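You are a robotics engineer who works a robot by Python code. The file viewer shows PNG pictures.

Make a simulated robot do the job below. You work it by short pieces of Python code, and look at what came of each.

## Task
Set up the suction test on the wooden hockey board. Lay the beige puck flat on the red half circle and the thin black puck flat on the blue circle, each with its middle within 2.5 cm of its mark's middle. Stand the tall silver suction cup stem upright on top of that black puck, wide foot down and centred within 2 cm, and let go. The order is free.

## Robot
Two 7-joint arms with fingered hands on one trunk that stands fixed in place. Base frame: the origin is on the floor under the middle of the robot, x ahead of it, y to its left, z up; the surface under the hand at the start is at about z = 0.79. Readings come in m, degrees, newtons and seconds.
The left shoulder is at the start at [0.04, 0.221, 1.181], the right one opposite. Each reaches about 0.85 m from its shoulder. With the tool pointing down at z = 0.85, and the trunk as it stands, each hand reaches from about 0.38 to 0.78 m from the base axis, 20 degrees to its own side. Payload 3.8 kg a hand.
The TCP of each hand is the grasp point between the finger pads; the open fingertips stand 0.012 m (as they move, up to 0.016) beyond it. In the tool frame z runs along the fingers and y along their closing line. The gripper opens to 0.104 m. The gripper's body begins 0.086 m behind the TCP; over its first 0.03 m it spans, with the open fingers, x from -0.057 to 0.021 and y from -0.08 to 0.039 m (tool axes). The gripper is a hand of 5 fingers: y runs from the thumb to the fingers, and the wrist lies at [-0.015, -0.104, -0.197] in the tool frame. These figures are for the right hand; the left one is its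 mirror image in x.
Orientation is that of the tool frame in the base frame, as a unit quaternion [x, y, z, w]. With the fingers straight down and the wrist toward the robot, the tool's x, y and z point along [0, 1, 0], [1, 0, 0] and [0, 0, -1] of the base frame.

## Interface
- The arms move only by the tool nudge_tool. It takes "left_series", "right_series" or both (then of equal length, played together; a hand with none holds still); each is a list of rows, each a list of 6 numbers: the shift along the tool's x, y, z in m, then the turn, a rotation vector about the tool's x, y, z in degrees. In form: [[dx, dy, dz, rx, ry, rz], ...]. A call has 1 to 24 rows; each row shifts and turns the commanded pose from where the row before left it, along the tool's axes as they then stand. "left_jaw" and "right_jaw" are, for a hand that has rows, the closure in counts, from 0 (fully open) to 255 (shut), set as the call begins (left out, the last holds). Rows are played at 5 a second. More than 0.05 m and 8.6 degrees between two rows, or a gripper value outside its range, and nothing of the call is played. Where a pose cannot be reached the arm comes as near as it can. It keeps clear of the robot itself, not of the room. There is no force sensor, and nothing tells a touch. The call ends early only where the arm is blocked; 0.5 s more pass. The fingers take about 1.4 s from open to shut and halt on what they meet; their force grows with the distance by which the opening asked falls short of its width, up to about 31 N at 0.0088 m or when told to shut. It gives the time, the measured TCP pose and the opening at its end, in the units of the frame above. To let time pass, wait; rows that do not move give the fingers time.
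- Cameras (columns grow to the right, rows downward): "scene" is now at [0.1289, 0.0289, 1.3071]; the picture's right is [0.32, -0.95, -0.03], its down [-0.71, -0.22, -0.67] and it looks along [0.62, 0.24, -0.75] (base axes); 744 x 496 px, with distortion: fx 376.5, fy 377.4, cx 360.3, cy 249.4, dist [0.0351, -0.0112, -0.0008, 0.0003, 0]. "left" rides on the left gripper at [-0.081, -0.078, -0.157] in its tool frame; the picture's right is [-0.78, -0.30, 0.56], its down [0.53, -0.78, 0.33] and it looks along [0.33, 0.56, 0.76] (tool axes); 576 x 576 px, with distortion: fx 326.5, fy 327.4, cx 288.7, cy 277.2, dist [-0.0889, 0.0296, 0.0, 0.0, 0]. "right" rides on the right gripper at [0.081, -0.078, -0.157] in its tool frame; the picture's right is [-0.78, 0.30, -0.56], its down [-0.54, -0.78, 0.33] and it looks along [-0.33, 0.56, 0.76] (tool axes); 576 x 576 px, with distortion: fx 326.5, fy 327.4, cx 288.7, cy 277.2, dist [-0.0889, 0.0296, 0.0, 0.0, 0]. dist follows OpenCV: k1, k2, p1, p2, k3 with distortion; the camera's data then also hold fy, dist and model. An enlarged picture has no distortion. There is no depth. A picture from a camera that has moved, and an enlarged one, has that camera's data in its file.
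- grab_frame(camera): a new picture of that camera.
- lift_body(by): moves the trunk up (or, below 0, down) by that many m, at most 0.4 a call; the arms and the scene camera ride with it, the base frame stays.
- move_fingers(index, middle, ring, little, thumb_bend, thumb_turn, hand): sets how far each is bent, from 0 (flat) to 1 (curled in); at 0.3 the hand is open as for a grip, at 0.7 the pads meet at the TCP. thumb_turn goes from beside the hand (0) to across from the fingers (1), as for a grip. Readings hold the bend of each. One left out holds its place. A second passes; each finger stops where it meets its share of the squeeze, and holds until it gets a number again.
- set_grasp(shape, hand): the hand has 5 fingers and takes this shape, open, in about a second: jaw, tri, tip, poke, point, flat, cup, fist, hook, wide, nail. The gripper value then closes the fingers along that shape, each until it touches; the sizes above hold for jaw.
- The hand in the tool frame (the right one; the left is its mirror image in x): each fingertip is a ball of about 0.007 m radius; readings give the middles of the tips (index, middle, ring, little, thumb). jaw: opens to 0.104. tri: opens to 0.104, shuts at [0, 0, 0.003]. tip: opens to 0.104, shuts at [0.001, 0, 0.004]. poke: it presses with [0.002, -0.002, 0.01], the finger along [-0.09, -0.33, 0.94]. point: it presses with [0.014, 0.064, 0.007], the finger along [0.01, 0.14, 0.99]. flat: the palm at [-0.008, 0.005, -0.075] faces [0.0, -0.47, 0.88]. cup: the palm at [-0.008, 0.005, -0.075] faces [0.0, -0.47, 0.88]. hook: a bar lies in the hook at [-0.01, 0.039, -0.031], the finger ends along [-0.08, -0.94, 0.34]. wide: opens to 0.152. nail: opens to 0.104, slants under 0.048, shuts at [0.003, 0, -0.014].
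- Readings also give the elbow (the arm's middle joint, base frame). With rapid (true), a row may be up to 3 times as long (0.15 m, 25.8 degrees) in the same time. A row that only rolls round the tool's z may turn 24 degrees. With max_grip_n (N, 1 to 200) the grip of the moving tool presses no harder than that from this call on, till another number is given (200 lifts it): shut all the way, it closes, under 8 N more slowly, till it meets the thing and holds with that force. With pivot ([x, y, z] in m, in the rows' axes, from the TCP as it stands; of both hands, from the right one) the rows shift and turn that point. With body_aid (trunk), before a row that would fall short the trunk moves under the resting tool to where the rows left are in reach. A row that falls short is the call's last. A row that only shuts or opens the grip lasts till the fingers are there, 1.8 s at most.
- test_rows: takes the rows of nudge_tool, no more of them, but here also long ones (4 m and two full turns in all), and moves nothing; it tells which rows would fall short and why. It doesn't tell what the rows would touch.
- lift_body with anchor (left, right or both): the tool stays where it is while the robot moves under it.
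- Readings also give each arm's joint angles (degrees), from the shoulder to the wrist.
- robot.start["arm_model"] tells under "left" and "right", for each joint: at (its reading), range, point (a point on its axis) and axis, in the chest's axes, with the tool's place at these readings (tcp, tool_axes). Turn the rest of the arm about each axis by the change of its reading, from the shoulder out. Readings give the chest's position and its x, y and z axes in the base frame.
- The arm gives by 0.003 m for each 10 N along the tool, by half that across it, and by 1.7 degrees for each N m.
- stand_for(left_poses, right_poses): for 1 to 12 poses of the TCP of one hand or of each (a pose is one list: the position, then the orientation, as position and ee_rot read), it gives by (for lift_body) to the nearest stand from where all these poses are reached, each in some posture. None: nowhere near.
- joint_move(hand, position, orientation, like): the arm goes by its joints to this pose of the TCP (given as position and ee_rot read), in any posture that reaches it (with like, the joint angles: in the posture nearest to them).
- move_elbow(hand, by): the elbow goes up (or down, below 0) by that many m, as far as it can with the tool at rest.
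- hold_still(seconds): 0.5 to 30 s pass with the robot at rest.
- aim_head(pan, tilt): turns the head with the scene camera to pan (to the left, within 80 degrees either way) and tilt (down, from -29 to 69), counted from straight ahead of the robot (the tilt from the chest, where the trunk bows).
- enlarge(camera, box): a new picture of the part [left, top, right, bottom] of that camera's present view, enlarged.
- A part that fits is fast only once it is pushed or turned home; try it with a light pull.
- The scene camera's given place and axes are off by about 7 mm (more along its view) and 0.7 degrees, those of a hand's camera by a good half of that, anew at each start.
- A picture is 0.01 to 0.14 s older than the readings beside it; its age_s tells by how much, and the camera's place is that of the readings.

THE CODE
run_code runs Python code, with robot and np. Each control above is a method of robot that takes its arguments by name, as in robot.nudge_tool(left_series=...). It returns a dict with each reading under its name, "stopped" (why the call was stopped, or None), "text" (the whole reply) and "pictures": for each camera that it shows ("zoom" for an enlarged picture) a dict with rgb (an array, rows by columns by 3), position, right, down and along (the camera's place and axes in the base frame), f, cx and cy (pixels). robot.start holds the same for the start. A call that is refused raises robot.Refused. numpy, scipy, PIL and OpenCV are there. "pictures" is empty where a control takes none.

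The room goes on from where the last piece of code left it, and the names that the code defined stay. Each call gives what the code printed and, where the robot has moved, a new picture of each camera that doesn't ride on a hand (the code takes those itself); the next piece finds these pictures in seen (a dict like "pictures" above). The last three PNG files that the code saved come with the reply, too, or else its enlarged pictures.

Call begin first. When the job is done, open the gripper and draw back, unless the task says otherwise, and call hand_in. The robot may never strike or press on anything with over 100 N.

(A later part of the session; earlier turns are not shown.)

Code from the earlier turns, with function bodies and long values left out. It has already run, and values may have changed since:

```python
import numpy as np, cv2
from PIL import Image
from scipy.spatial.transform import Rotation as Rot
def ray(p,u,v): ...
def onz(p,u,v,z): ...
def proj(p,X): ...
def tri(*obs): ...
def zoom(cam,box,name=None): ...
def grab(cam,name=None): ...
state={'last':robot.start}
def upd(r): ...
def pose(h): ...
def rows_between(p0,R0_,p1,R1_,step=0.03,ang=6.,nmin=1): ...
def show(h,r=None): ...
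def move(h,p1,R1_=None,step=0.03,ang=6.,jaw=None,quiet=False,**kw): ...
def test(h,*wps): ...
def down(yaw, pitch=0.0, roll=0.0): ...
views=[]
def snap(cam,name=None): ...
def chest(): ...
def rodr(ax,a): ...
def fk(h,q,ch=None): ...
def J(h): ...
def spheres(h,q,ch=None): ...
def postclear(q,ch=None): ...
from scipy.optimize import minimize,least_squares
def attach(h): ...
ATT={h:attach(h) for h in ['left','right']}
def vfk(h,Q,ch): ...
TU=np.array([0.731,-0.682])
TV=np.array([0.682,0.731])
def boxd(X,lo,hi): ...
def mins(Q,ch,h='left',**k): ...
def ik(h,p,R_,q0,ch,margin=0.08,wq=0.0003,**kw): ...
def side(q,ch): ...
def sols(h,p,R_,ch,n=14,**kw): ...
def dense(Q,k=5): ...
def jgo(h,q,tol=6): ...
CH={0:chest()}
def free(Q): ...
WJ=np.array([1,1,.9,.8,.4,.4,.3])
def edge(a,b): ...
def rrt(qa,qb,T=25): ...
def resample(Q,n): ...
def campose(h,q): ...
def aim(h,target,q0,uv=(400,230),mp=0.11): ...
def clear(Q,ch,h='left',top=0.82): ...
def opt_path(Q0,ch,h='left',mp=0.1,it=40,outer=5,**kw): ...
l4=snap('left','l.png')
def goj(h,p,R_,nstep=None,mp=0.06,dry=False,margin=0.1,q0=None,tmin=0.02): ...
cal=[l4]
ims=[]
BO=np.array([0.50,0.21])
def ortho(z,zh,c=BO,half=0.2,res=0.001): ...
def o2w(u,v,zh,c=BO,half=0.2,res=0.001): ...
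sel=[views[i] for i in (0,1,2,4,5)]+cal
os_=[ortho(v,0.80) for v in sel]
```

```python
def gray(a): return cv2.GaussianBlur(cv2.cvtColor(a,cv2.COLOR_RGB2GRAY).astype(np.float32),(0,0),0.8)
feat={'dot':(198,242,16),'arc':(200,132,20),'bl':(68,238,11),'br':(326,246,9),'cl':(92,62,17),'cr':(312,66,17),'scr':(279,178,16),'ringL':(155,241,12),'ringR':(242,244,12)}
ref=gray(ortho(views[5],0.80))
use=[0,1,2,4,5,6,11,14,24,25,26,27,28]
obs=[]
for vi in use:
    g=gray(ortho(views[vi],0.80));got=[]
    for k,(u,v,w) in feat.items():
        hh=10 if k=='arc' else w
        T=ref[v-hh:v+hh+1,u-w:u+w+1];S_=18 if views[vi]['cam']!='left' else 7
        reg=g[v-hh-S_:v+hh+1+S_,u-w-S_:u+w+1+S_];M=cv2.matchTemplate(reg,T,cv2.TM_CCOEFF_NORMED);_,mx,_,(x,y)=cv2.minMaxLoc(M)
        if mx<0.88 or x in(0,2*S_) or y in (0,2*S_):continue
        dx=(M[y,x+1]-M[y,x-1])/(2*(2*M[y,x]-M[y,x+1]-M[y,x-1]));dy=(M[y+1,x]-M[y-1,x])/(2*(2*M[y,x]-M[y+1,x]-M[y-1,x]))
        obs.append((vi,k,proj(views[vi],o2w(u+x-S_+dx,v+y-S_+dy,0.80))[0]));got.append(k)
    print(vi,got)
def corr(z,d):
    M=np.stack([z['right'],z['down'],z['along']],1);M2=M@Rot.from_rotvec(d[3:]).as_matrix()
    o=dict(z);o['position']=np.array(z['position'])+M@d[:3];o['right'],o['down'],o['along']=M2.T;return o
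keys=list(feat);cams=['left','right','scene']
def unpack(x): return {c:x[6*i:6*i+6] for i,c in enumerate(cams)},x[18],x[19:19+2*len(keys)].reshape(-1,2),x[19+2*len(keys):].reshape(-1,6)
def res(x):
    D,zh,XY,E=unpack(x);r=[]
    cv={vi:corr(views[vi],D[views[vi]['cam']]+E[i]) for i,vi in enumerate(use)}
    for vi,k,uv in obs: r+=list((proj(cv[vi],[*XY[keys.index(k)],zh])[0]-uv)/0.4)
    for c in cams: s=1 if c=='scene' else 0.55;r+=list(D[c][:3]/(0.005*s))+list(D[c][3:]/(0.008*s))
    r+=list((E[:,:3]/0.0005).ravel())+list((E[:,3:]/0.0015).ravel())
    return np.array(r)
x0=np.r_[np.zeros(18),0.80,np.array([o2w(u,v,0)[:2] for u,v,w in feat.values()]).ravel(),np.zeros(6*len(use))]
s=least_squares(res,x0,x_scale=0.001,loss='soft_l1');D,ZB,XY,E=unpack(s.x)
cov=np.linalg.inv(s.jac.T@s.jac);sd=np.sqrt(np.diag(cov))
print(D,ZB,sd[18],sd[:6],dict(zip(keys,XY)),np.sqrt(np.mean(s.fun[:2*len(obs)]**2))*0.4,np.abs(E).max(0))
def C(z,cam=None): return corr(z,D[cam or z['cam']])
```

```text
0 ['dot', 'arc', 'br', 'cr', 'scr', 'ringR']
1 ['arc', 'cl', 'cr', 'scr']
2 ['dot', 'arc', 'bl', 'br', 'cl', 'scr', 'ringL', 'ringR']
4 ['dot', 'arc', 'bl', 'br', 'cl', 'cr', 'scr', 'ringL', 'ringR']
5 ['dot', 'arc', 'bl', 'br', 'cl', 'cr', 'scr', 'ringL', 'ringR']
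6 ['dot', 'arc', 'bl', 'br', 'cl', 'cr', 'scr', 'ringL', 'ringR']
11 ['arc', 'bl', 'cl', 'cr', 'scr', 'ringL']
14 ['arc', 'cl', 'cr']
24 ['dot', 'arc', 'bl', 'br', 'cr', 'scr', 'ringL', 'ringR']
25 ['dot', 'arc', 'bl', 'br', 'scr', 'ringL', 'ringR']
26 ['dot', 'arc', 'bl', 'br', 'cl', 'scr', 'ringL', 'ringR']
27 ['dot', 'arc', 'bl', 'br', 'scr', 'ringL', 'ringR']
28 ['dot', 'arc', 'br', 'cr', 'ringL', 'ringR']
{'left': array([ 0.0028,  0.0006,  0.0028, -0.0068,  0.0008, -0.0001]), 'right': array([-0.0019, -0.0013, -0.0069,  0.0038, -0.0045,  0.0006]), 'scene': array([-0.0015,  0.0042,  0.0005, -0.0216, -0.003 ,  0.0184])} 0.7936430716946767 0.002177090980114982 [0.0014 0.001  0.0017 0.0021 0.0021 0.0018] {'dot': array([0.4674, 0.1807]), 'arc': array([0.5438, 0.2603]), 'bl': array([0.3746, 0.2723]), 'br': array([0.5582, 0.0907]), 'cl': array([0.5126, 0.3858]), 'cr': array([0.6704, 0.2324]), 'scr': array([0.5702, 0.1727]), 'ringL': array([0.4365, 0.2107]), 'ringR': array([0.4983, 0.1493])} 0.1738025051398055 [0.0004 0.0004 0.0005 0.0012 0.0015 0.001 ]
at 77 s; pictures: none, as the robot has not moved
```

```python
def tips(h):
    p,R_=pose(h);return p+R_.apply(np.array(state['last'][h+'_fingertips']))
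def drawtips(z,h,im=None,col=(255,0,0)):
    im=z['rgb'].copy() if im is None else im
    for t in tips(h):
        uv=proj(z,t)[0];rr=z['f']*0.007/((t-z['position'])@z['along']);cv2.circle(im,(int(round(uv[0]*16)),int(round(uv[1]*16))),int(rr*16),col,1,cv2.LINE_AA,4)
    return im
def zat(cam,X,half,name=None):
    z0=C(grab(cam),cam);u,v=proj(z0,X)[0];H,W=z0['rgb'].shape[:2];hv=half*H/W
    u=np.clip(u,half,W-half);v=np.clip(v,hv,H-hv)
    z=dict(zoom(cam,[u-half,v-hv,u+half,v+hv],name));z['cam']=cam;z['raw']={k:z[k] for k in('position','right','down','along')};return C(z)
t=tips('left')
za=zat('left',t[4],50);zb=zat('left',t[0],50)
Image.fromarray(np.hstack([drawtips(za,'left'),drawtips(zb,'left')])).save('a.png')
zbl=zat('left',[0.52,0.08,0.8],50);zco=zat('left',[0.66,0.2,0.8],60)
Image.fromarray(np.hstack([zbl['rgb'],zco['rgb']])).save('b.png')
zs1=zat('scene',[0.52,0.08,0.8],62);zs2=zat('scene',[0.40,0.2,0.8],62)
Image.fromarray(np.hstack([zs1['rgb'],zs2['rgb']])).save('c.png')
```

```text
at 77 s; pictures: a.png, b.png, c.png
```

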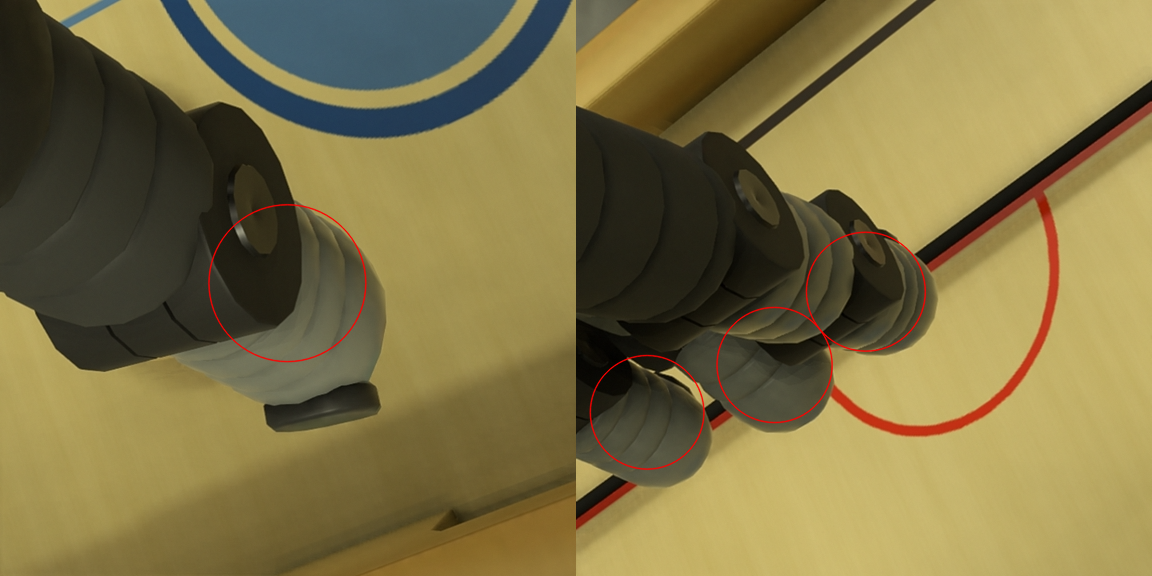

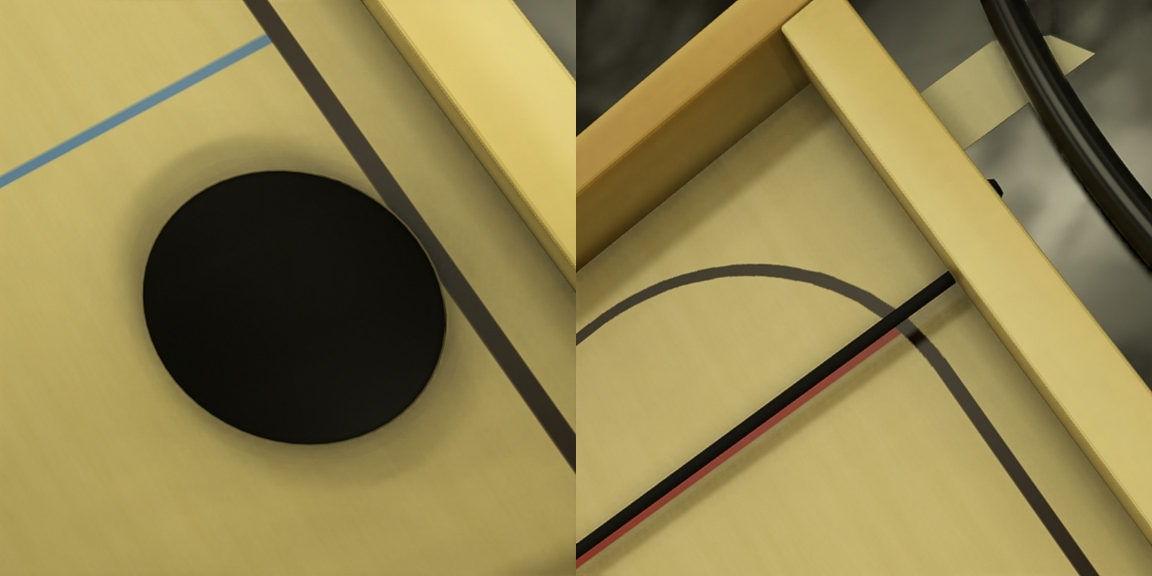

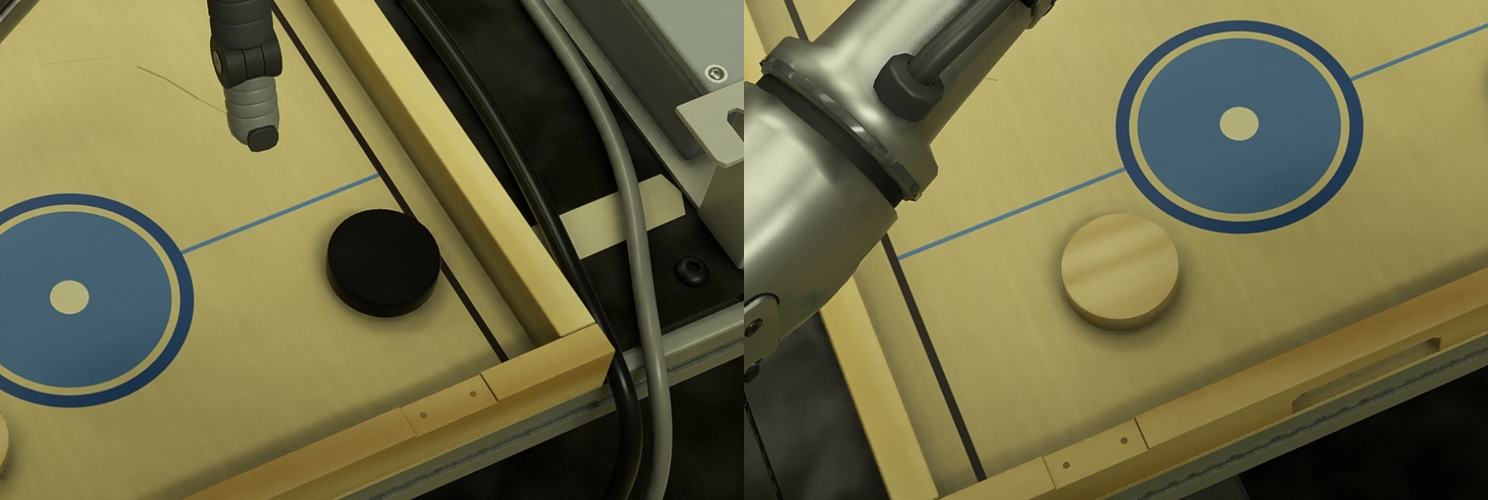

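```python
def circ(z,pts,zh):
    X=np.array([onz(z,u,v,zh)[:2] for u,v in pts]);A=np.c_[2*X,np.ones(len(X))];s=np.linalg.lstsq(A,(X**2).sum(1),rcond=None)[0];return s[:2],np.sqrt(s[2]+s[:2]@s[:2])
def dark_contour(z,seed,thr=45):
    g=cv2.GaussianBlur(z['rgb'].max(2),(0,0),1);m=cv2.morphologyEx((g<thr).astype(np.uint8),cv2.MORPH_OPEN,np.ones((9,9),np.uint8));n,l=cv2.connectedComponents(m)
    c=max(cv2.findContours((l==l[seed[1],seed[0]]).astype(np.uint8),cv2.RETR_EXTERNAL,cv2.CHAIN_APPROX_NONE)[0],key=len)[:,0];return c
cb=dark_contour(zbl,(295,305))
for zh in (0.80,0.804,0.808):
    print(zh,'black L',circ(zbl,cb[::10],zh),'black S',circ(zs1,[(328,256),(380,209),(440,257),(386,304)],zh),'beige S',circ(zs2,[(1061-744,266),(1117-744,213),(1179-744,265),(1120-744,319)],zh))
print('dot S',onz(zs1,69,297,ZB),onz(zs2,1239-744,123,ZB))
def height(z,top,bot,zb):
    X=onz(z,*bot,zb);o,d=ray(z,*top);t=((X-o)[:2]@d[:2])/(d[:2]@d[:2]);return (o+t*d)[2]-zb
print('black h',height(zs1,(384,304),(383,317),ZB),'beige h',height(zs2,(1118-744,319),(1120-744,332),ZB))
v25,v26,v27,v28,v24=[C(views[i]) for i in (25,26,27,28,24)]
print('beige top',tri((v25,485,356),(v26,1006-576,285),(v27,379,1024-576),(v24,450,502)))
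print('rim corners',tri((v27,530,793-576),(v25,460,133),(v26,900-576,146)),tri((v27,247,779-576),(v28,928-576,680-576),(v24,360,249)))
print('stem top',tri((v28,654-576,660-576),(C(views[1]),208,177),(C(views[14]),238,153),(C(views[15]),456,72)))
print('stem disc',tri((v28,735-576,713-576),(C(views[1]),263,217),(C(views[14]),288,201),(C(views[15]),469,143)))
oo=[ortho(v,ZB,c=np.array([0.55,0.27]),half=0.06,res=0.00025) for v in (v25,v26,v27,v28,C(views[0]),C(views[2]))]
Image.fromarray(np.vstack([np.hstack(oo[:3]),np.hstack(oo[3:])])).save('o.png')
```

```text
0.8 black L (array([0.5173, 0.0788]), np.float64(0.020236522417265475)) black S (array([0.5202, 0.0776]), np.float64(0.02024670028853578)) beige S (array([0.3959, 0.1968]), np.float64(0.020384735371443148))
0.804 black L (array([0.5174, 0.0786]), np.float64(0.019970299569005173)) black S (array([0.5176, 0.0773]), np.float64(0.020131707483586142)) beige S (array([0.394 , 0.1959]), np.float64(0.020268958584856195))
0.808 black L (array([0.5175, 0.0785]), np.float64(0.019704076720725106)) black S (array([0.5151, 0.077 ]), np.float64(0.02001671467863683)) beige S (array([0.3922, 0.1949]), np.float64(0.02015318179825465))
dot S [0.467  0.1797 0.7936] [0.4672 0.1798 0.7936]
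black h 0.008854184135901444 beige h 0.010053238133117759
beige top (array([0.3941, 0.1978, 0.8   ]), [0.0007, 0.0004, 0.0005, 0.0006])
rim corners (array([ 0.5028, -0.0082,  0.8118]), [0.0004, 0.0011, 0.0014]) (array([0.7337, 0.2295, 0.8157]), [0.0027, 0.001, 0.0025])
stem top (array([0.7027, 0.5484, 0.9466]), [0.0003, 0.0002, 0.0008, 0.0012])
stem disc (array([0.7023, 0.5485, 0.8177]), [0.0004, 0.002, 0.0011, 0.0011])
at 77 s; pictures: o.png
```

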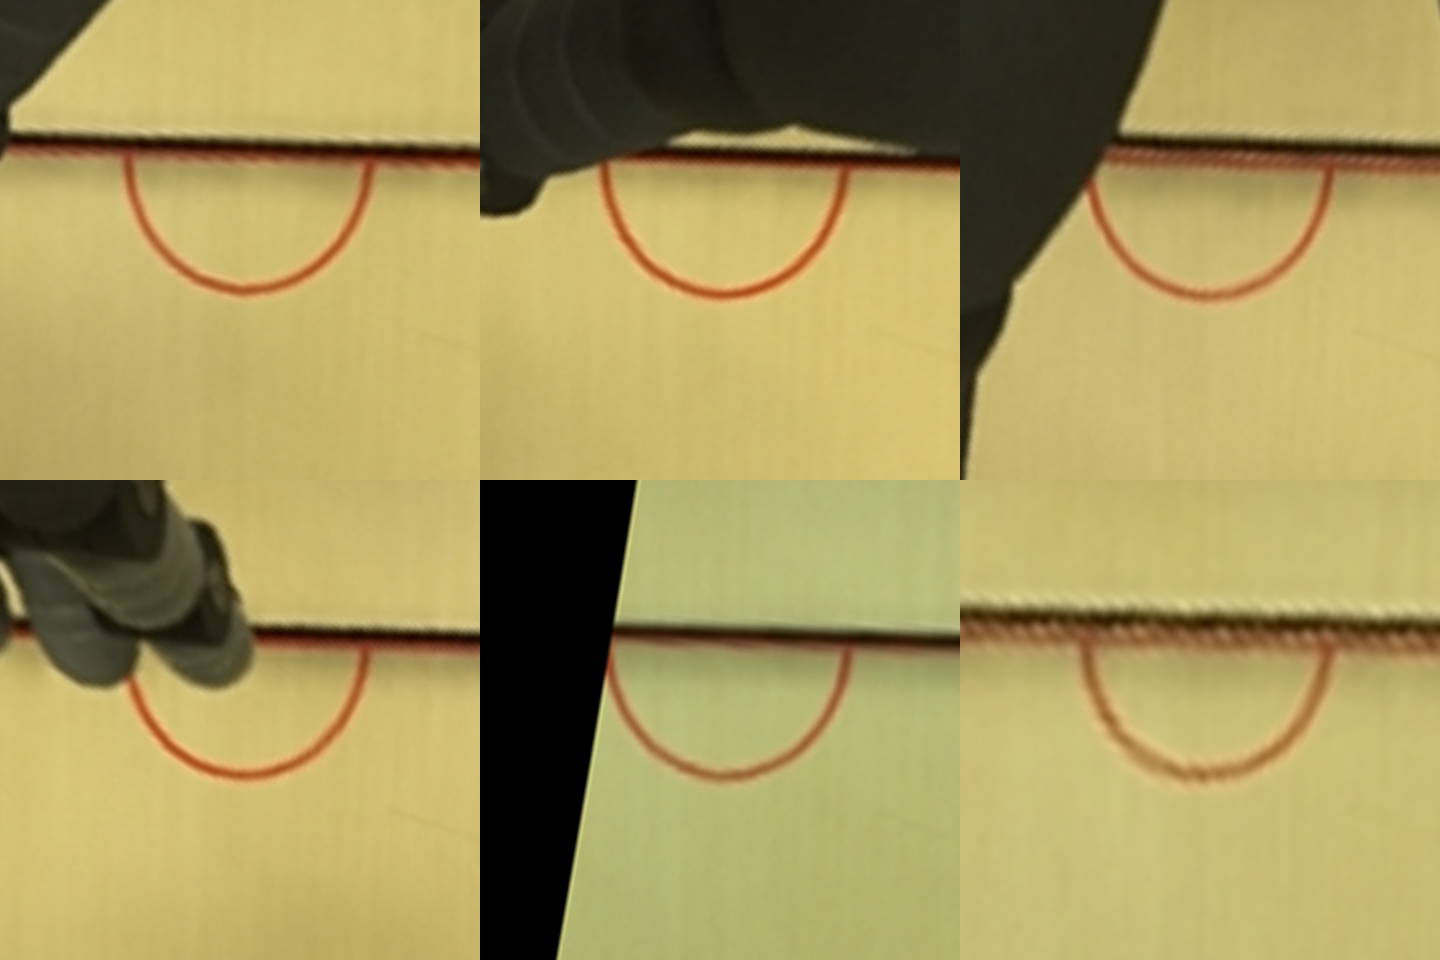

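```python
def jaw(h,c,n=1,**kw):
    r=upd(robot.nudge_tool(**{h+'_series':[[0]*6]*n,h+'_jaw':int(c)},**kw));return r
def ft(h): 
    r=state['last'];print(r[h+'_shape'],r[h+'_opening'],r[h+'_bend'],r[h+'_fingertips'])
upd(robot.set_grasp(shape='tri',hand='left'));ft('left')
for c in (90,120,150,165,200,225):
    jaw('left',c);print(c,end=' ');ft('left')
    if c==150: za=zat('left',pose('left')[0],130);zb=zat('scene',pose('left')[0],70)
Image.fromarray(za['rgb']).save('a.png');Image.fromarray(zb['rgb']).save('b.png')
```

```text
tri 0.1022 [0.31, 0.3, 0.93, 0.93, 0.3, 0.97] [[-0.0088, 0.0572, 0.0029], [0.0088, 0.0593, 0.0047], [0.0254, -0.0069, -0.052], [0.0368, -0.009, -0.0562], [0.0002, -0.0585, 0.0023]]
90 tri 0.0659 [0.45, 0.44, 0.95, 0.96, 0.45, 0.99] [[-0.0083, 0.041, 0.0036], [0.0094, 0.0404, 0.004], [0.0256, -0.0078, -0.0554], [0.0367, -0.0078, -0.0603], [0.0003, -0.0414, 0.0025]]
120 tri 0.0538 [0.49, 0.49, 0.95, 0.96, 0.5, 1.0] [[-0.0092, 0.0347, 0.0045], [0.0096, 0.0346, 0.0043], [0.0256, -0.0078, -0.0554], [0.0362, -0.0081, -0.0619], [-0.0001, -0.0341, 0.0032]]
150 tri 0.0429 [0.53, 0.54, 0.95, 0.96, 0.53, 1.0] [[-0.0093, 0.0287, 0.0042], [0.009, 0.0288, 0.0042], [0.0256, -0.0078, -0.0554], [0.0374, -0.0082, -0.0614], [-0.0007, -0.0294, 0.0031]]
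165 tri 0.0347 [0.57, 0.56, 0.95, 0.96, 0.57, 1.0] [[-0.0093, 0.0248, 0.0038], [0.0084, 0.0245, 0.0039], [0.0256, -0.0078, -0.0554], [0.036, -0.0079, -0.0618], [0.0007, -0.0254, 0.0029]]
200 tri 0.0228 [0.63, 0.62, 0.96, 0.96, 0.61, 1.0] [[-0.0084, 0.0175, 0.0033], [0.0088, 0.0169, 0.0046], [0.0249, -0.0067, -0.0563], [0.0375, -0.0086, -0.0623], [-0.0002, -0.017, 0.0023]]
225 tri 0.0128 [0.65, 0.67, 0.95, 0.96, 0.66, 1.0] [[-0.0084, 0.014, 0.0037], [0.0092, 0.0125, 0.0024], [0.0249, -0.0067, -0.0563], [0.0358, -0.0081, -0.0623], [-0.0002, -0.0112, 0.0024]]
at 85 s; pictures: scene, a.png, b.png
```

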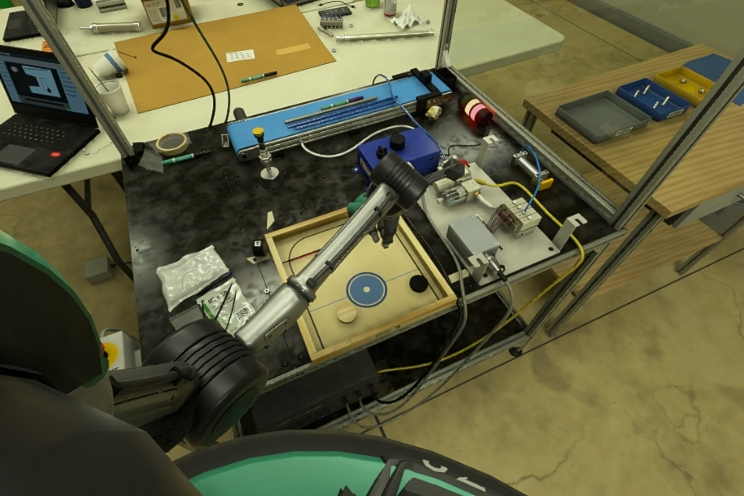

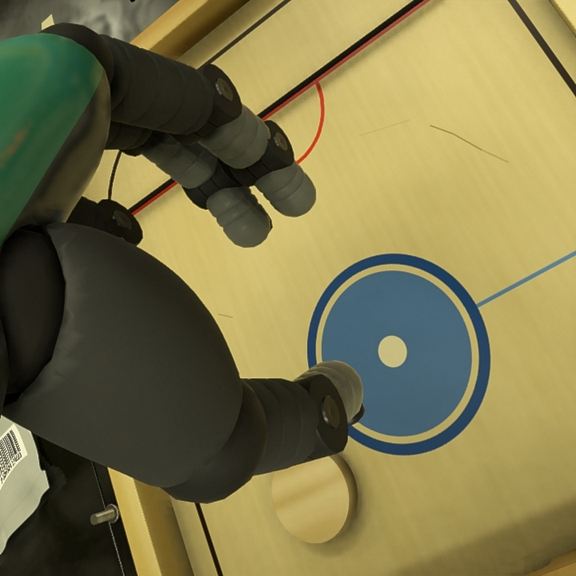

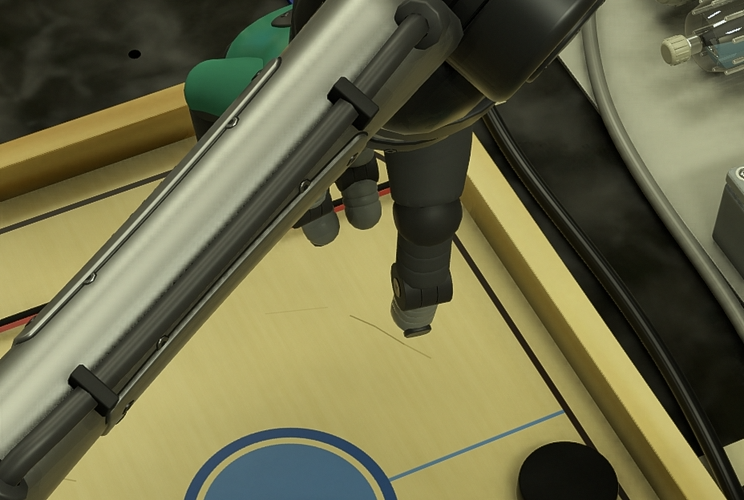

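```python
BU=(XY[keys.index('br')]-XY[keys.index('bl')]);BU/=np.linalg.norm(BU);BV=np.array([-BU[1],BU[0]]);print('board heading',np.degrees(np.arctan2(BU[1],BU[0])))
redc=o2w(247,168,ZB,c=np.array([0.55,0.27]),half=0.06,res=0.00025)[:2];redline=o2w(247,157,ZB,c=np.array([0.55,0.27]),half=0.06,res=0.00025)[:2]
BLUE=XY[0].copy();RED=redline-BV*0.024;print(redc,redline,RED,BLUE)
BLACK=np.array([0.5178,0.0782]);BEIGE=np.array([0.3945,0.197])
for hgt in (0.2,0.15,0.1):
    print(hgt);q0=np.array([15,8,-5,85,0,-85,0.])
    for nm,p_,R_ in [('black',BLACK,down(35)),('blue',BLUE,down(35)),('blue0',BLUE,down(10)),('beige',BEIGE,down(-45)),('beige-20',BEIGE,down(-20)),('red',RED,down(-45)),('red-30',RED,down(-30))]:
        q,e,a_=ik('left',np.r_[p_,0.806],R_,q0,CH[hgt],margin=0.1);print('  ',nm,q.round(0),round(e,4),mins(q,CH[hgt])['post'],mins(q,CH[hgt])['trunk'],fk('left',q,CH[hgt])[0][3].round(2))
```

```text
board heading -44.68863322758599
[0.5636 0.2818] [0.5654 0.2838] [0.5486 0.2667] [0.4674 0.1807]
0.2
   black [ 31.  -1. -49.  46. -16. -62.  88.] 0.0 0.133 0.026 [0.18 0.19 1.15]
   blue [  8.   6. -23.  73. -26. -60.  69.] 0.0 0.11 0.029 [0.08 0.24 1.1 ]
   blue0 [  3.   5. -13.  77. -13. -45.  31.] 0.0 0.113 0.029 [0.05 0.24 1.1 ]
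   beige [ -5.   7.   3.  83.  40. -57. -62.] 0.0 0.1 0.047 [0.02 0.26 1.1 ]
   beige-20 [-10.  11.  -5.  90.  23. -43. -21.] 0.0 0.1 0.061 [-0.01  0.27  1.1 ]
   red [ 45.  10.  20.  11.  37. -47. -90.] 0.0013 0.106 0.126 [0.23 0.28 1.21]
   red-30 [ 30.   8.   9.  38.  38. -45. -63.] 0.0 0.103 0.08 [0.18 0.27 1.15]
0.15
   black [ 27.   3. -45.  62. -17. -72.  81.] 0.0 0.122 0.027 [0.16 0.22 1.08]
   blue [  5.   6. -21.  85. -25. -67.  62.] 0.0 0.109 0.029 [0.07 0.24 1.05]
   blue0 [  0.   5. -12.  89. -11. -54.  27.] 0.0 0.114 0.03 [0.04 0.24 1.05]
   beige [ -7.   7.   4.  95.  37. -65. -56.] 0.0 0.1 0.046 [0.01 0.26 1.05]
   beige-20 [-13.  11.  -4. 101.  21. -51. -19.] 0.0 0.1 0.061 [-0.02  0.27  1.05]
   red [ 30.   9.  12.  47.  38. -62. -72.] 0.0 0.1 0.082 [0.18 0.27 1.1 ]
   red-30 [ 24.   6.  11.  57.  31. -56. -54.] 0.0 0.099 0.059 [0.15 0.26 1.08]
0.1
   black [ 25.   4. -40.  74. -18. -80.  75.] 0.0 0.118 0.028 [0.16 0.22 1.03]
   blue [  5.   6. -19.  95. -24. -75.  57.] 0.0 0.109 0.029 [0.06 0.24 1.  ]
   blue0 [  0.   5. -11.  99. -10. -63.  25.] 0.0 0.114 0.03 [0.04 0.24 0.99]
   beige [ -7.   6.   5. 105.  36. -72. -51.] 0.0 0.1 0.045 [0.   0.26 1.  ]
   beige-20 [-13.  10.  -2. 111.  20. -60. -17.] 0.0 0.1 0.061 [-0.03  0.27  1.  ]
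   red [ 27.   7.  13.  62.  34. -72. -66.] 0.0 0.099 0.071 [0.17 0.26 1.04]
   red-30 [ 22.   6.  12.  70.  28. -65. -49.] 0.0 0.099 0.053 [0.15 0.26 1.02]
at 85 s; pictures: none, as the robot has not moved
```

```python
jaw('left',108)
if goj('left',np.r_[BLACK,0.95],down(35)):
    for by in (-0.015,-0.025,-0.03):
        r=upd(robot.lift_body(by=by));m=mins(J('left'),chest());print(r['chest position'],r['left_position'],J('left'),m,r['stopped'])
        if m['post']<0.07 or r['stopped']:break
ft('left')
```

```text
plan [ 25.   4. -38.  80. -17. -86.  71.] 0.0 0.0 {'post': 0.118, 'table': 0.205, 'trunk': 0.022, 'lowtcp': 0.939}
[ 28.8   7.4 -44.3  79.5 -11.1 -86.8  75.5] err 5.8 tcp [0.518, 0.0784, 0.9498] {'post': 0.105, 'table': 0.109, 'trunk': 0.05, 'self': 0.253, 'room': 0.3} None
[-0.0296, -0.001, 1.371] [0.5186, 0.0773, 0.9352] [ 19.6  -5.4 -26.5  79.8 -28.3 -82.   61.9] {'post': 0.141, 'table': 0.095, 'trunk': -0.018, 'self': 0.249, 'room': 0.314} None
[-0.0289, 0.0004, 1.3494] [0.5192, 0.0799, 0.9106] [ 27.3   6.1 -41.9  79.7 -13.3 -86.2  73.8] {'post': 0.109, 'table': 0.071, 'trunk': 0.042, 'self': 0.253, 'room': 0.335} None
[-0.0261, -0.0003, 1.3163] [0.5169, 0.0771, 0.8809] [ 19.   -6.5 -25.3  81.1 -30.  -81.8  60.7] {'post': 0.139, 'table': 0.042, 'trunk': -0.023, 'self': 0.248, 'room': 0.369} None
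tri 0.0584 [0.47, 0.47, 0.95, 0.96, 0.48, 1.0] [[-0.0079, 0.0367, 0.004], [0.0094, 0.0368, 0.0041], [0.025, -0.0067, -0.0543], [0.0361, -0.008, -0.0606], [-0.0005, -0.0385, 0.0031]]
at 90 s; pictures: scene
```

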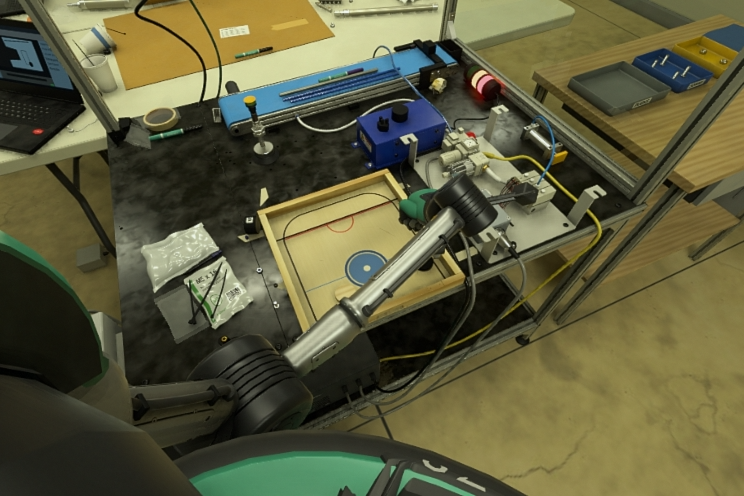

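```python
def fine(h,p,R_,step=0.01,n=2,tol=0.0008,**kw):
    for i in range(n):
        r=move(h,p,R_,step=step,ang=3,quiet=True,**kw)
        if r['stopped'] or np.linalg.norm(pose(h)[0]-p)<tol:break
    show(h);print('   post',mins(J('left'),chest())['post']);return r
goj('left',np.r_[BLACK,0.87],down(35),q0=[26,6,-42,80,-13,-86,74])
fine('left',np.r_[BLACK,0.835],down(35))
def drawcirc(z,c,rad,zh,im,col=(0,255,255)):
    a=np.linspace(0,2*np.pi,60);P=np.c_[c[0]+rad*np.cos(a),c[1]+rad*np.sin(a),np.full(60,zh)]
    cv2.polylines(im,[(proj(z,P)*16).astype(np.int32)],False,col,1,cv2.LINE_AA,4);return im
za=zat('left',np.r_[BLACK,0.815],95);im=drawtips(za,'left');drawcirc(za,BLACK,0.02,0.8025,im)
Image.fromarray(im).save('a.png')
```

```text
plan [ 27.   6. -42.  79. -14. -85.  74.] 0.0 0.0 {'post': 0.11, 'table': 0.128, 'trunk': -0.023, 'lowtcp': 0.87}
[ 29.    8.1 -45.3  79.4 -10.8 -85.6  76.7] err 3.3 tcp [0.5187, 0.0782, 0.8702] {'post': 0.102, 'table': 0.031, 'trunk': 0.053, 'self': 0.252, 'room': 0.368} None
left pos [0.5186, 0.0789, 0.8342] y [ 0.817  0.577 -0.003] z [-0.003 -0.001 -1.   ] open 0.0584 J [28.3, 6.7, -45.8, 72.8, -12.4, -80.3, 79.2] elbow [0.164, 0.2343, 1.0656] stop None
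   post 0.108
at 93 s; pictures: scene, a.png
```

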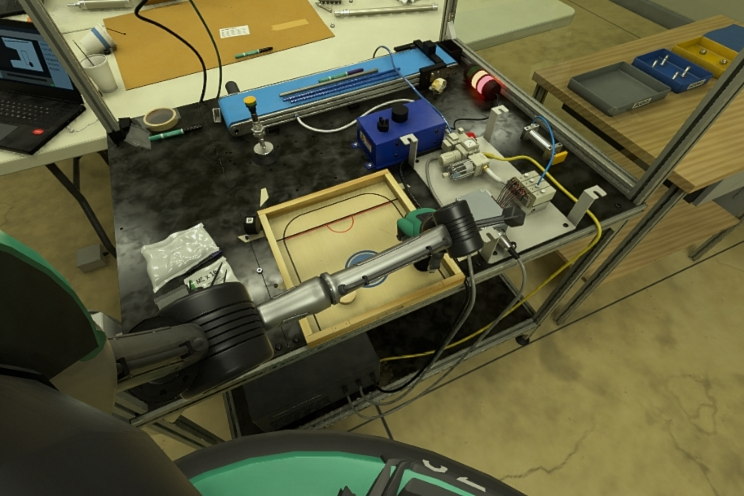

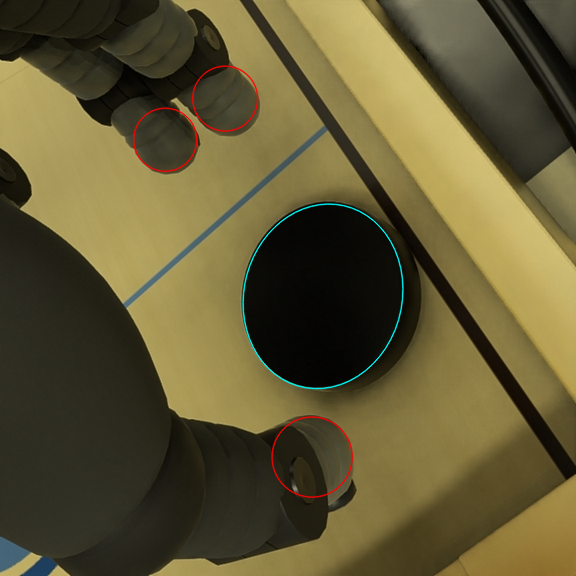

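```python
fine('left',np.r_[BLACK,0.812],down(35),step=0.008)
fine('left',np.r_[BLACK,0.8055],down(35),step=0.003);ft('left')
za=zat('left',np.r_[BLACK,0.805],95);im=drawtips(za,'left');drawcirc(za,BLACK,0.02,0.8025,im)
jaw('left',255,max_grip_n=6);upd(robot.hold_still(seconds=0.5));ft('left');show('left')
zb=zat('left',np.r_[BLACK,0.805],95);im2=drawtips(zb,'left');drawcirc(zb,BLACK,0.02,0.8025,im2)
Image.fromarray(np.hstack([im,im2])).save('a.png')
```

```text
left pos [0.5197, 0.0752, 0.8123] y [0.822 0.57  0.006] z [ 0.007  0.001 -1.   ] open 0.0584 J [28.1, 5.5, -46.5, 68.6, -13.8, -76.6, 80.8] elbow [0.1681, 0.2292, 1.0678] stop None
   post 0.113
left pos [0.5192, 0.0785, 0.8066] y [0.821 0.571 0.   ] z [ 0.  0. -1.] open 0.0584 J [28.0, 5.5, -46.4, 67.4, -13.6, -75.6, 80.7] elbow [0.1686, 0.2283, 1.0631] stop None
   post 0.112
tri 0.0584 [0.47, 0.47, 0.95, 0.96, 0.48, 1.0] [[-0.0079, 0.0367, 0.004], [0.0094, 0.0368, 0.0041], [0.025, -0.0067, -0.0543], [0.0361, -0.008, -0.0606], [-0.0005, -0.0385, 0.0031]]
tri 0.0349 [0.57, 0.58, 0.99, 1.0, 0.56, 1.0] [[-0.009, 0.0231, 0.004], [0.0088, 0.0227, 0.0037], [0.0245, -0.007, -0.0611], [0.0359, -0.0065, -0.0666], [-0.0004, -0.0265, 0.0039]]
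left pos [0.5193, 0.0783, 0.8069] y [ 0.821  0.571 -0.001] z [ 0.001 -0.003 -1.   ] open 0.0349 J [28.0, 5.5, -46.4, 67.4, -13.6, -75.5, 80.8] elbow [0.1686, 0.2283, 1.0631] stop None
at 98 s; pictures: scene, a.png
```

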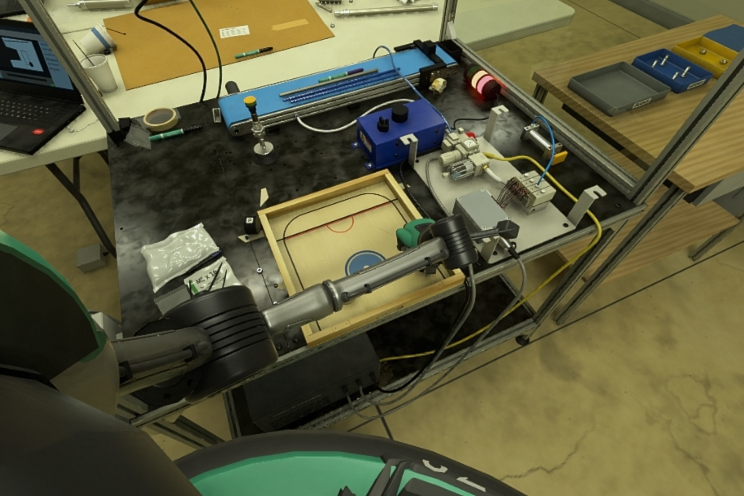

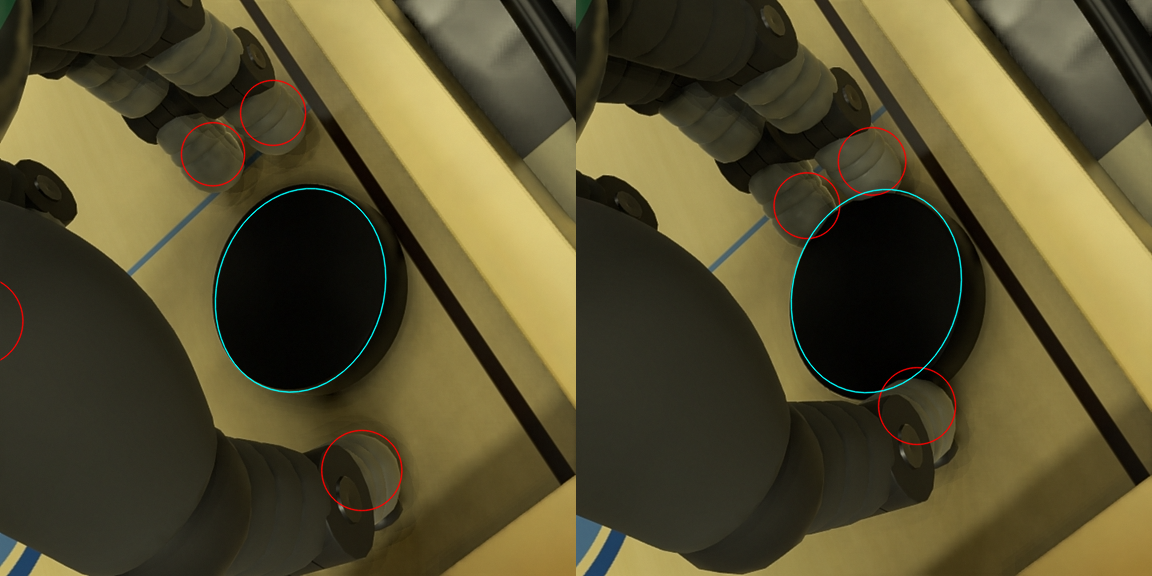

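```python
jaw('left',125)
upd(robot.nudge_tool(left_series=[[0,0,0.002,0,0,0]]));show('left')
jaw('left',255,max_grip_n=6);upd(robot.hold_still(seconds=0.5));ft('left');show('left')
zb=zat('left',np.r_[BLACK,0.805],95);im=drawtips(zb,'left');drawcirc(zb,BLACK,0.02,0.8025,im)
zgrip=pose('left')[0][2]
upd(robot.nudge_tool(left_series=[[0,0,-0.003,0,0,0]]*4));ft('left');show('left')
zb=zat('left',pose('left')[0],95);im2=drawtips(zb,'left');drawcirc(zb,BLACK,0.02,0.8145,im2)
Image.fromarray(np.hstack([im,im2])).save('a.png')
```

```text
left pos [0.5197, 0.0783, 0.8062] y [0.822 0.57  0.001] z [ 0.002 -0.001 -1.   ] open 0.053 J [28.0, 5.3, -46.4, 67.1, -13.8, -75.3, 80.9] elbow [0.1671, 0.2268, 1.0649] stop None
tri 0.0329 [0.58, 0.58, 0.95, 0.96, 0.55, 1.0] [[-0.0088, 0.0222, 0.0043], [0.0089, 0.0238, 0.0037], [0.0246, -0.0068, -0.0554], [0.0363, -0.0078, -0.0613], [0.0, -0.0295, 0.0038]]
left pos [0.5191, 0.0776, 0.8057] y [ 0.821  0.571 -0.003] z [-0.    -0.004 -1.   ] open 0.0329 J [28.1, 5.3, -46.3, 67.1, -13.6, -75.3, 80.8] elbow [0.1671, 0.2268, 1.0649] stop None
tri 0.033 [0.58, 0.58, 1.0, 1.0, 0.55, 1.0] [[-0.0088, 0.0222, 0.0043], [0.0091, 0.0225, 0.0041], [0.0249, -0.0058, -0.0639], [0.0362, -0.0065, -0.0705], [0.0004, -0.028, 0.0031]]
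left pos [0.5176, 0.0793, 0.8147] y [ 0.821  0.571 -0.004] z [-0.002 -0.004 -1.   ] open 0.033 J [27.7, 6.0, -45.9, 69.7, -13.3, -77.2, 79.9] elbow [0.163, 0.2307, 1.064] stop None
at 102 s; pictures: scene, a.png
```

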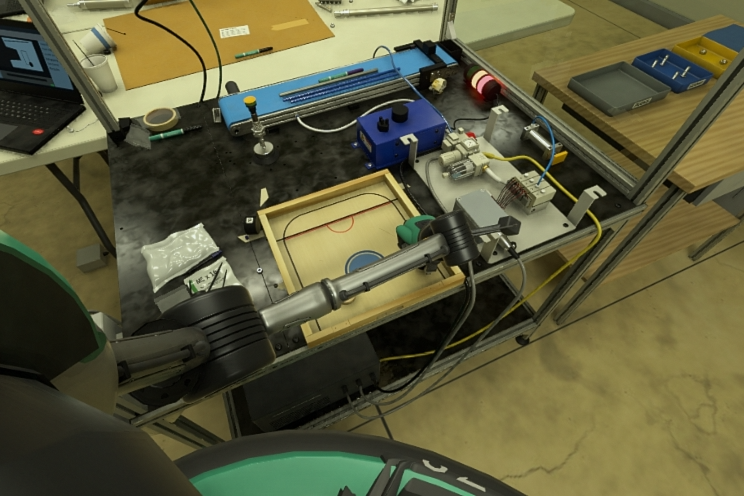

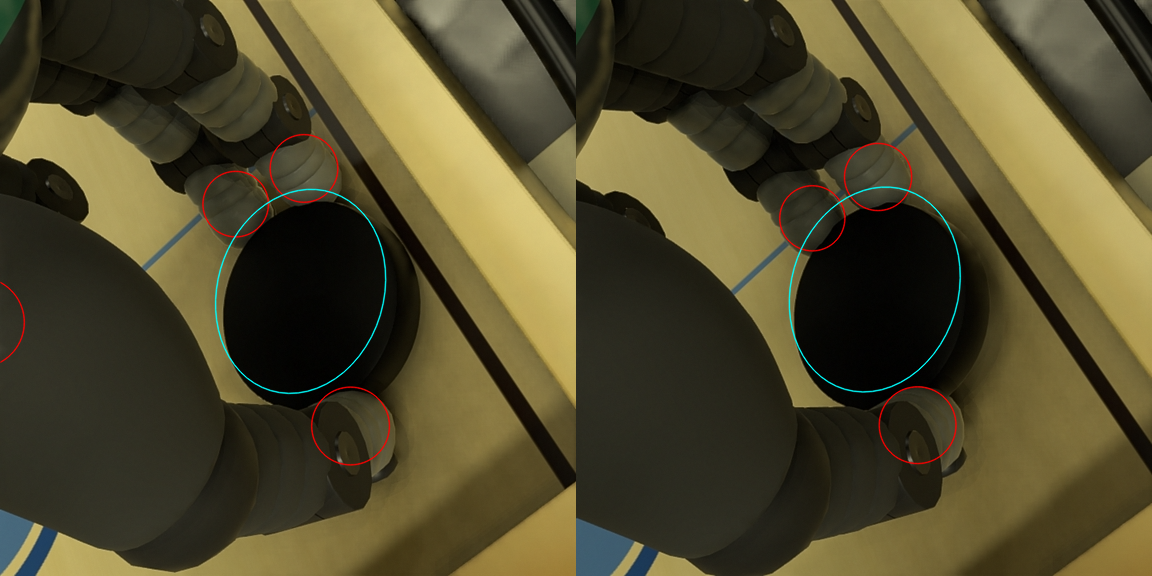

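```python
def held_centre(z,h='left'):
    p,R_=pose(h);t=np.array(state['last'][h+'_fingertips'])[[0,1,4],:2];A=np.c_[2*t,np.ones(3)];s=np.linalg.solve(A,(t**2).sum(1));return s[:2]
print(held_centre(None))
off=np.array([0,-0.003,0])
move('left',np.r_[pose('left')[0][:2],0.828],down(35),step=0.007)
tgt=np.r_[BLUE,0.828]-down(30).apply(off)
move('left',(tgt+pose('left')[0])/2,down(32),step=0.015);print(mins(J('left'),chest()))
fine('left',tgt,down(30),step=0.015);ft('left')
zb=zat('left',pose('left')[0],120);im=drawtips(zb,'left');drawcirc(zb,BLUE,0.045,ZB,im,(255,255,0));p=pose('left')[0];drawcirc(zb,(p+pose('left')[1].apply(off))[:2],0.02,p[2]-0.003,im)
Image.fromarray(im).save('a.png')
```

```text
[ 0.0006 -0.002 ]
left pos [0.5182, 0.0788, 0.8275] y [ 0.822  0.57  -0.002] z [-0.001 -0.002 -1.   ] open 0.033 J [28.3, 7.1, -46.6, 72.2, -12.0, -79.2, 79.7] elbow [0.1675, 0.2356, 1.068] stop None
left pos [0.4934, 0.133, 0.8285] y [0.843 0.538 0.004] z [ 0.004 -0.    -1.   ] open 0.033 J [21.6, 17.1, -44.2, 85.0, -9.6, -78.4, 76.3] elbow [0.1349, 0.287, 1.0563] stop None
{'post': 0.054, 'table': -0.01, 'trunk': 0.079, 'self': 0.243, 'room': 0.368}
left pos [0.4706, 0.1822, 0.8281] y [0.867 0.498 0.002] z [ 0.003 -0.002 -1.   ] open 0.033 J [16.3, 26.9, -41.7, 93.7, -5.2, -75.5, 73.8] elbow [0.1062, 0.3352, 1.0601] stop None
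   post 0.013
tri 0.033 [0.58, 0.58, 1.0, 1.0, 0.55, 1.0] [[-0.0088, 0.0222, 0.0043], [0.0091, 0.0225, 0.0041], [0.0249, -0.0053, -0.0657], [0.0372, -0.0056, -0.071], [0.0004, -0.028, 0.0031]]
at 106 s; pictures: scene, a.png
```

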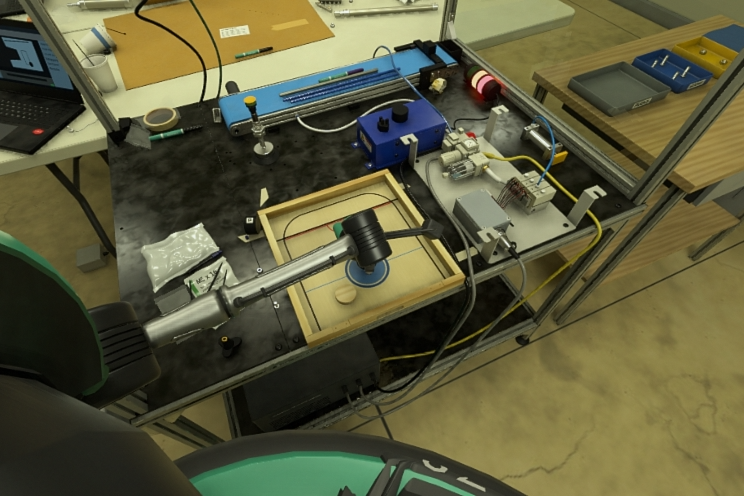

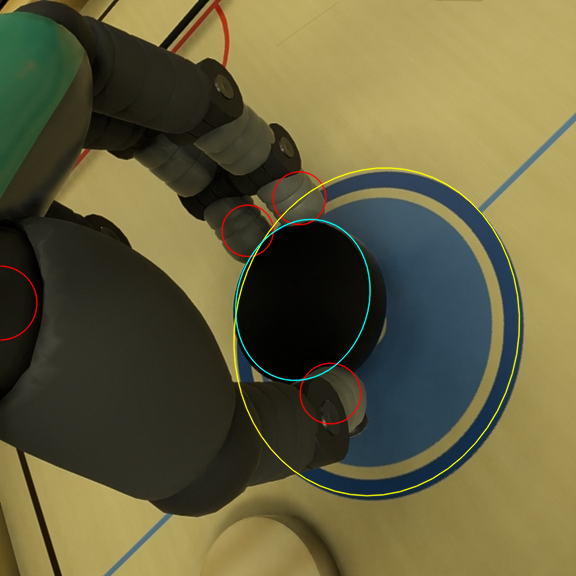

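```python
r=upd(robot.move_elbow(hand='left',by=-0.022));show('left');print(mins(J('left'),chest()));ft('left')
if mins(J('left'),chest())['post']>0.04:
    tgt=np.r_[BLUE,0.812]-down(30).apply(off)
    fine('left',tgt,down(30),step=0.006)
    tgt[2]=0.8055
    fine('left',tgt,down(30),step=0.003,n=2)
    zb=zat('left',pose('left')[0],120);im=drawtips(zb,'left');drawcirc(zb,BLUE,0.045,ZB,im,(255,255,0));drawcirc(zb,BLUE,0.02,0.8025,im)
    Image.fromarray(im).save('a.png');ft('left')
```

```text
left pos [0.4713, 0.1841, 0.8288] y [ 0.867  0.498 -0.002] z [-0.001 -0.002 -1.   ] open 0.033 J [9.7, 18.6, -30.5, 93.8, -12.3, -74.1, 64.3] elbow [0.084, 0.2992, 1.0436] stop None
{'post': 0.048, 'table': -0.012, 'trunk': 0.087, 'self': 0.235, 'room': 0.369}
tri 0.033 [0.58, 0.58, 1.0, 1.0, 0.55, 1.0] [[-0.0088, 0.0222, 0.0043], [0.0091, 0.0225, 0.0041], [0.0249, -0.0053, -0.0657], [0.0372, -0.0056, -0.071], [0.0004, -0.028, 0.0031]]
left pos [0.4706, 0.1816, 0.812] y [0.867 0.498 0.002] z [ 0.003 -0.002 -1.   ] open 0.033 J [9.6, 18.0, -31.0, 90.9, -13.3, -71.7, 65.5] elbow [0.0827, 0.2947, 1.039] stop None
   post 0.051
left pos [0.4695, 0.1839, 0.8058] y [ 0.865  0.502 -0.003] z [-0.005  0.003 -1.   ] open 0.0331 J [9.7, 17.8, -31.1, 89.6, -13.4, -71.0, 65.6] elbow [0.0832, 0.2946, 1.0398] stop None
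   post 0.052
tri 0.0331 [0.58, 0.59, 1.0, 1.0, 0.55, 1.0] [[-0.0088, 0.0222, 0.0043], [0.0099, 0.0216, 0.0038], [0.0259, -0.0035, -0.0659], [0.0372, -0.0056, -0.071], [0.0004, -0.028, 0.0031]]
at 110 s; pictures: scene, a.png
```

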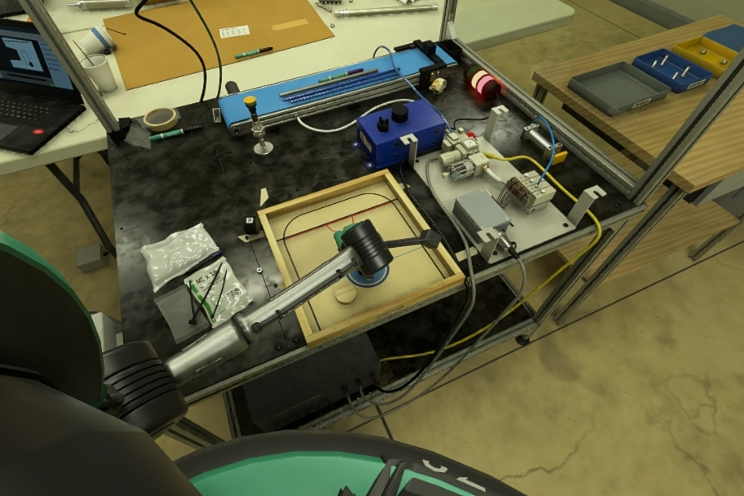

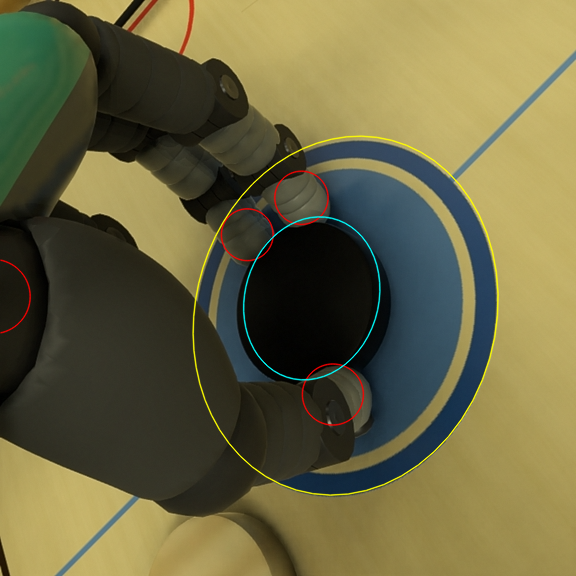

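```python
jaw('left',108);ft('left')
move('left',pose('left')[0]+[0,0,0.02],step=0.007)
move('left',pose('left')[0]+[0,0,0.05],step=0.02);print(mins(J('left'),chest()))
goj('left',[0.44,0.19,0.89],down(-5),mp=0.035)
goj('left',np.r_[BEIGE,0.87],down(-45),mp=0.05)
za=zat('left',np.r_[(BEIGE+BLUE)/2,0.80],130);im=drawtips(za,'left');drawcirc(za,BEIGE,0.02,0.8025,im);drawcirc(za,BLUE,0.02,0.8025,im)
Image.fromarray(im).save('a.png')
```

```text
tri 0.0618 [0.47, 0.46, 0.96, 0.97, 0.46, 0.99] [[-0.0085, 0.0371, 0.0038], [0.0089, 0.0382, 0.0051], [0.0253, -0.0071, -0.0564], [0.0368, -0.0086, -0.0627], [-0.0001, -0.0376, 0.0034]]
left pos [0.4715, 0.1842, 0.8245] y [ 0.865  0.502 -0.   ] z [-0.002  0.004 -1.   ] open 0.0613 J [9.8, 18.2, -30.4, 92.9, -12.6, -73.8, 64.0] elbow [0.0857, 0.2985, 1.039] stop None
left pos [0.4714, 0.186, 0.8749] y [ 0.865  0.502 -0.002] z [-0.003  0.002 -1.   ] open 0.0613 J [10.5, 19.1, -28.4, 101.0, -10.4, -81.5, 60.3] elbow [0.0866, 0.3009, 1.0455] stop None
{'post': 0.044, 'table': 0.035, 'trunk': 0.091, 'self': 0.23, 'room': 0.369}
plan [ -4.   9.  -7. 112.   6. -69.   5.] 0.0 0.0 {'post': 0.044, 'table': 0.134, 'trunk': 0.053, 'lowtcp': 0.875}
[ -4.1  11.2  -7.5 112.3   6.7 -68.8   6.4] err 1.8 tcp [0.4399, 0.1915, 0.8901] {'post': 0.09, 'table': 0.049, 'trunk': 0.062, 'self': 0.196, 'room': 0.37} None
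plan [ -7.   6.   6. 110.  35. -78. -49.] 0.0 0.0 {'post': 0.09, 'table': 0.128, 'trunk': 0.044, 'lowtcp': 0.87}
[ -6.8   8.5   5.  109.4  36.2 -76.6 -47.3] err 2.2 tcp [0.3939, 0.1968, 0.8687] {'post': 0.091, 'table': 0.031, 'trunk': 0.055, 'self': 0.214, 'room': 0.369} None
at 117 s; pictures: scene, a.png
```

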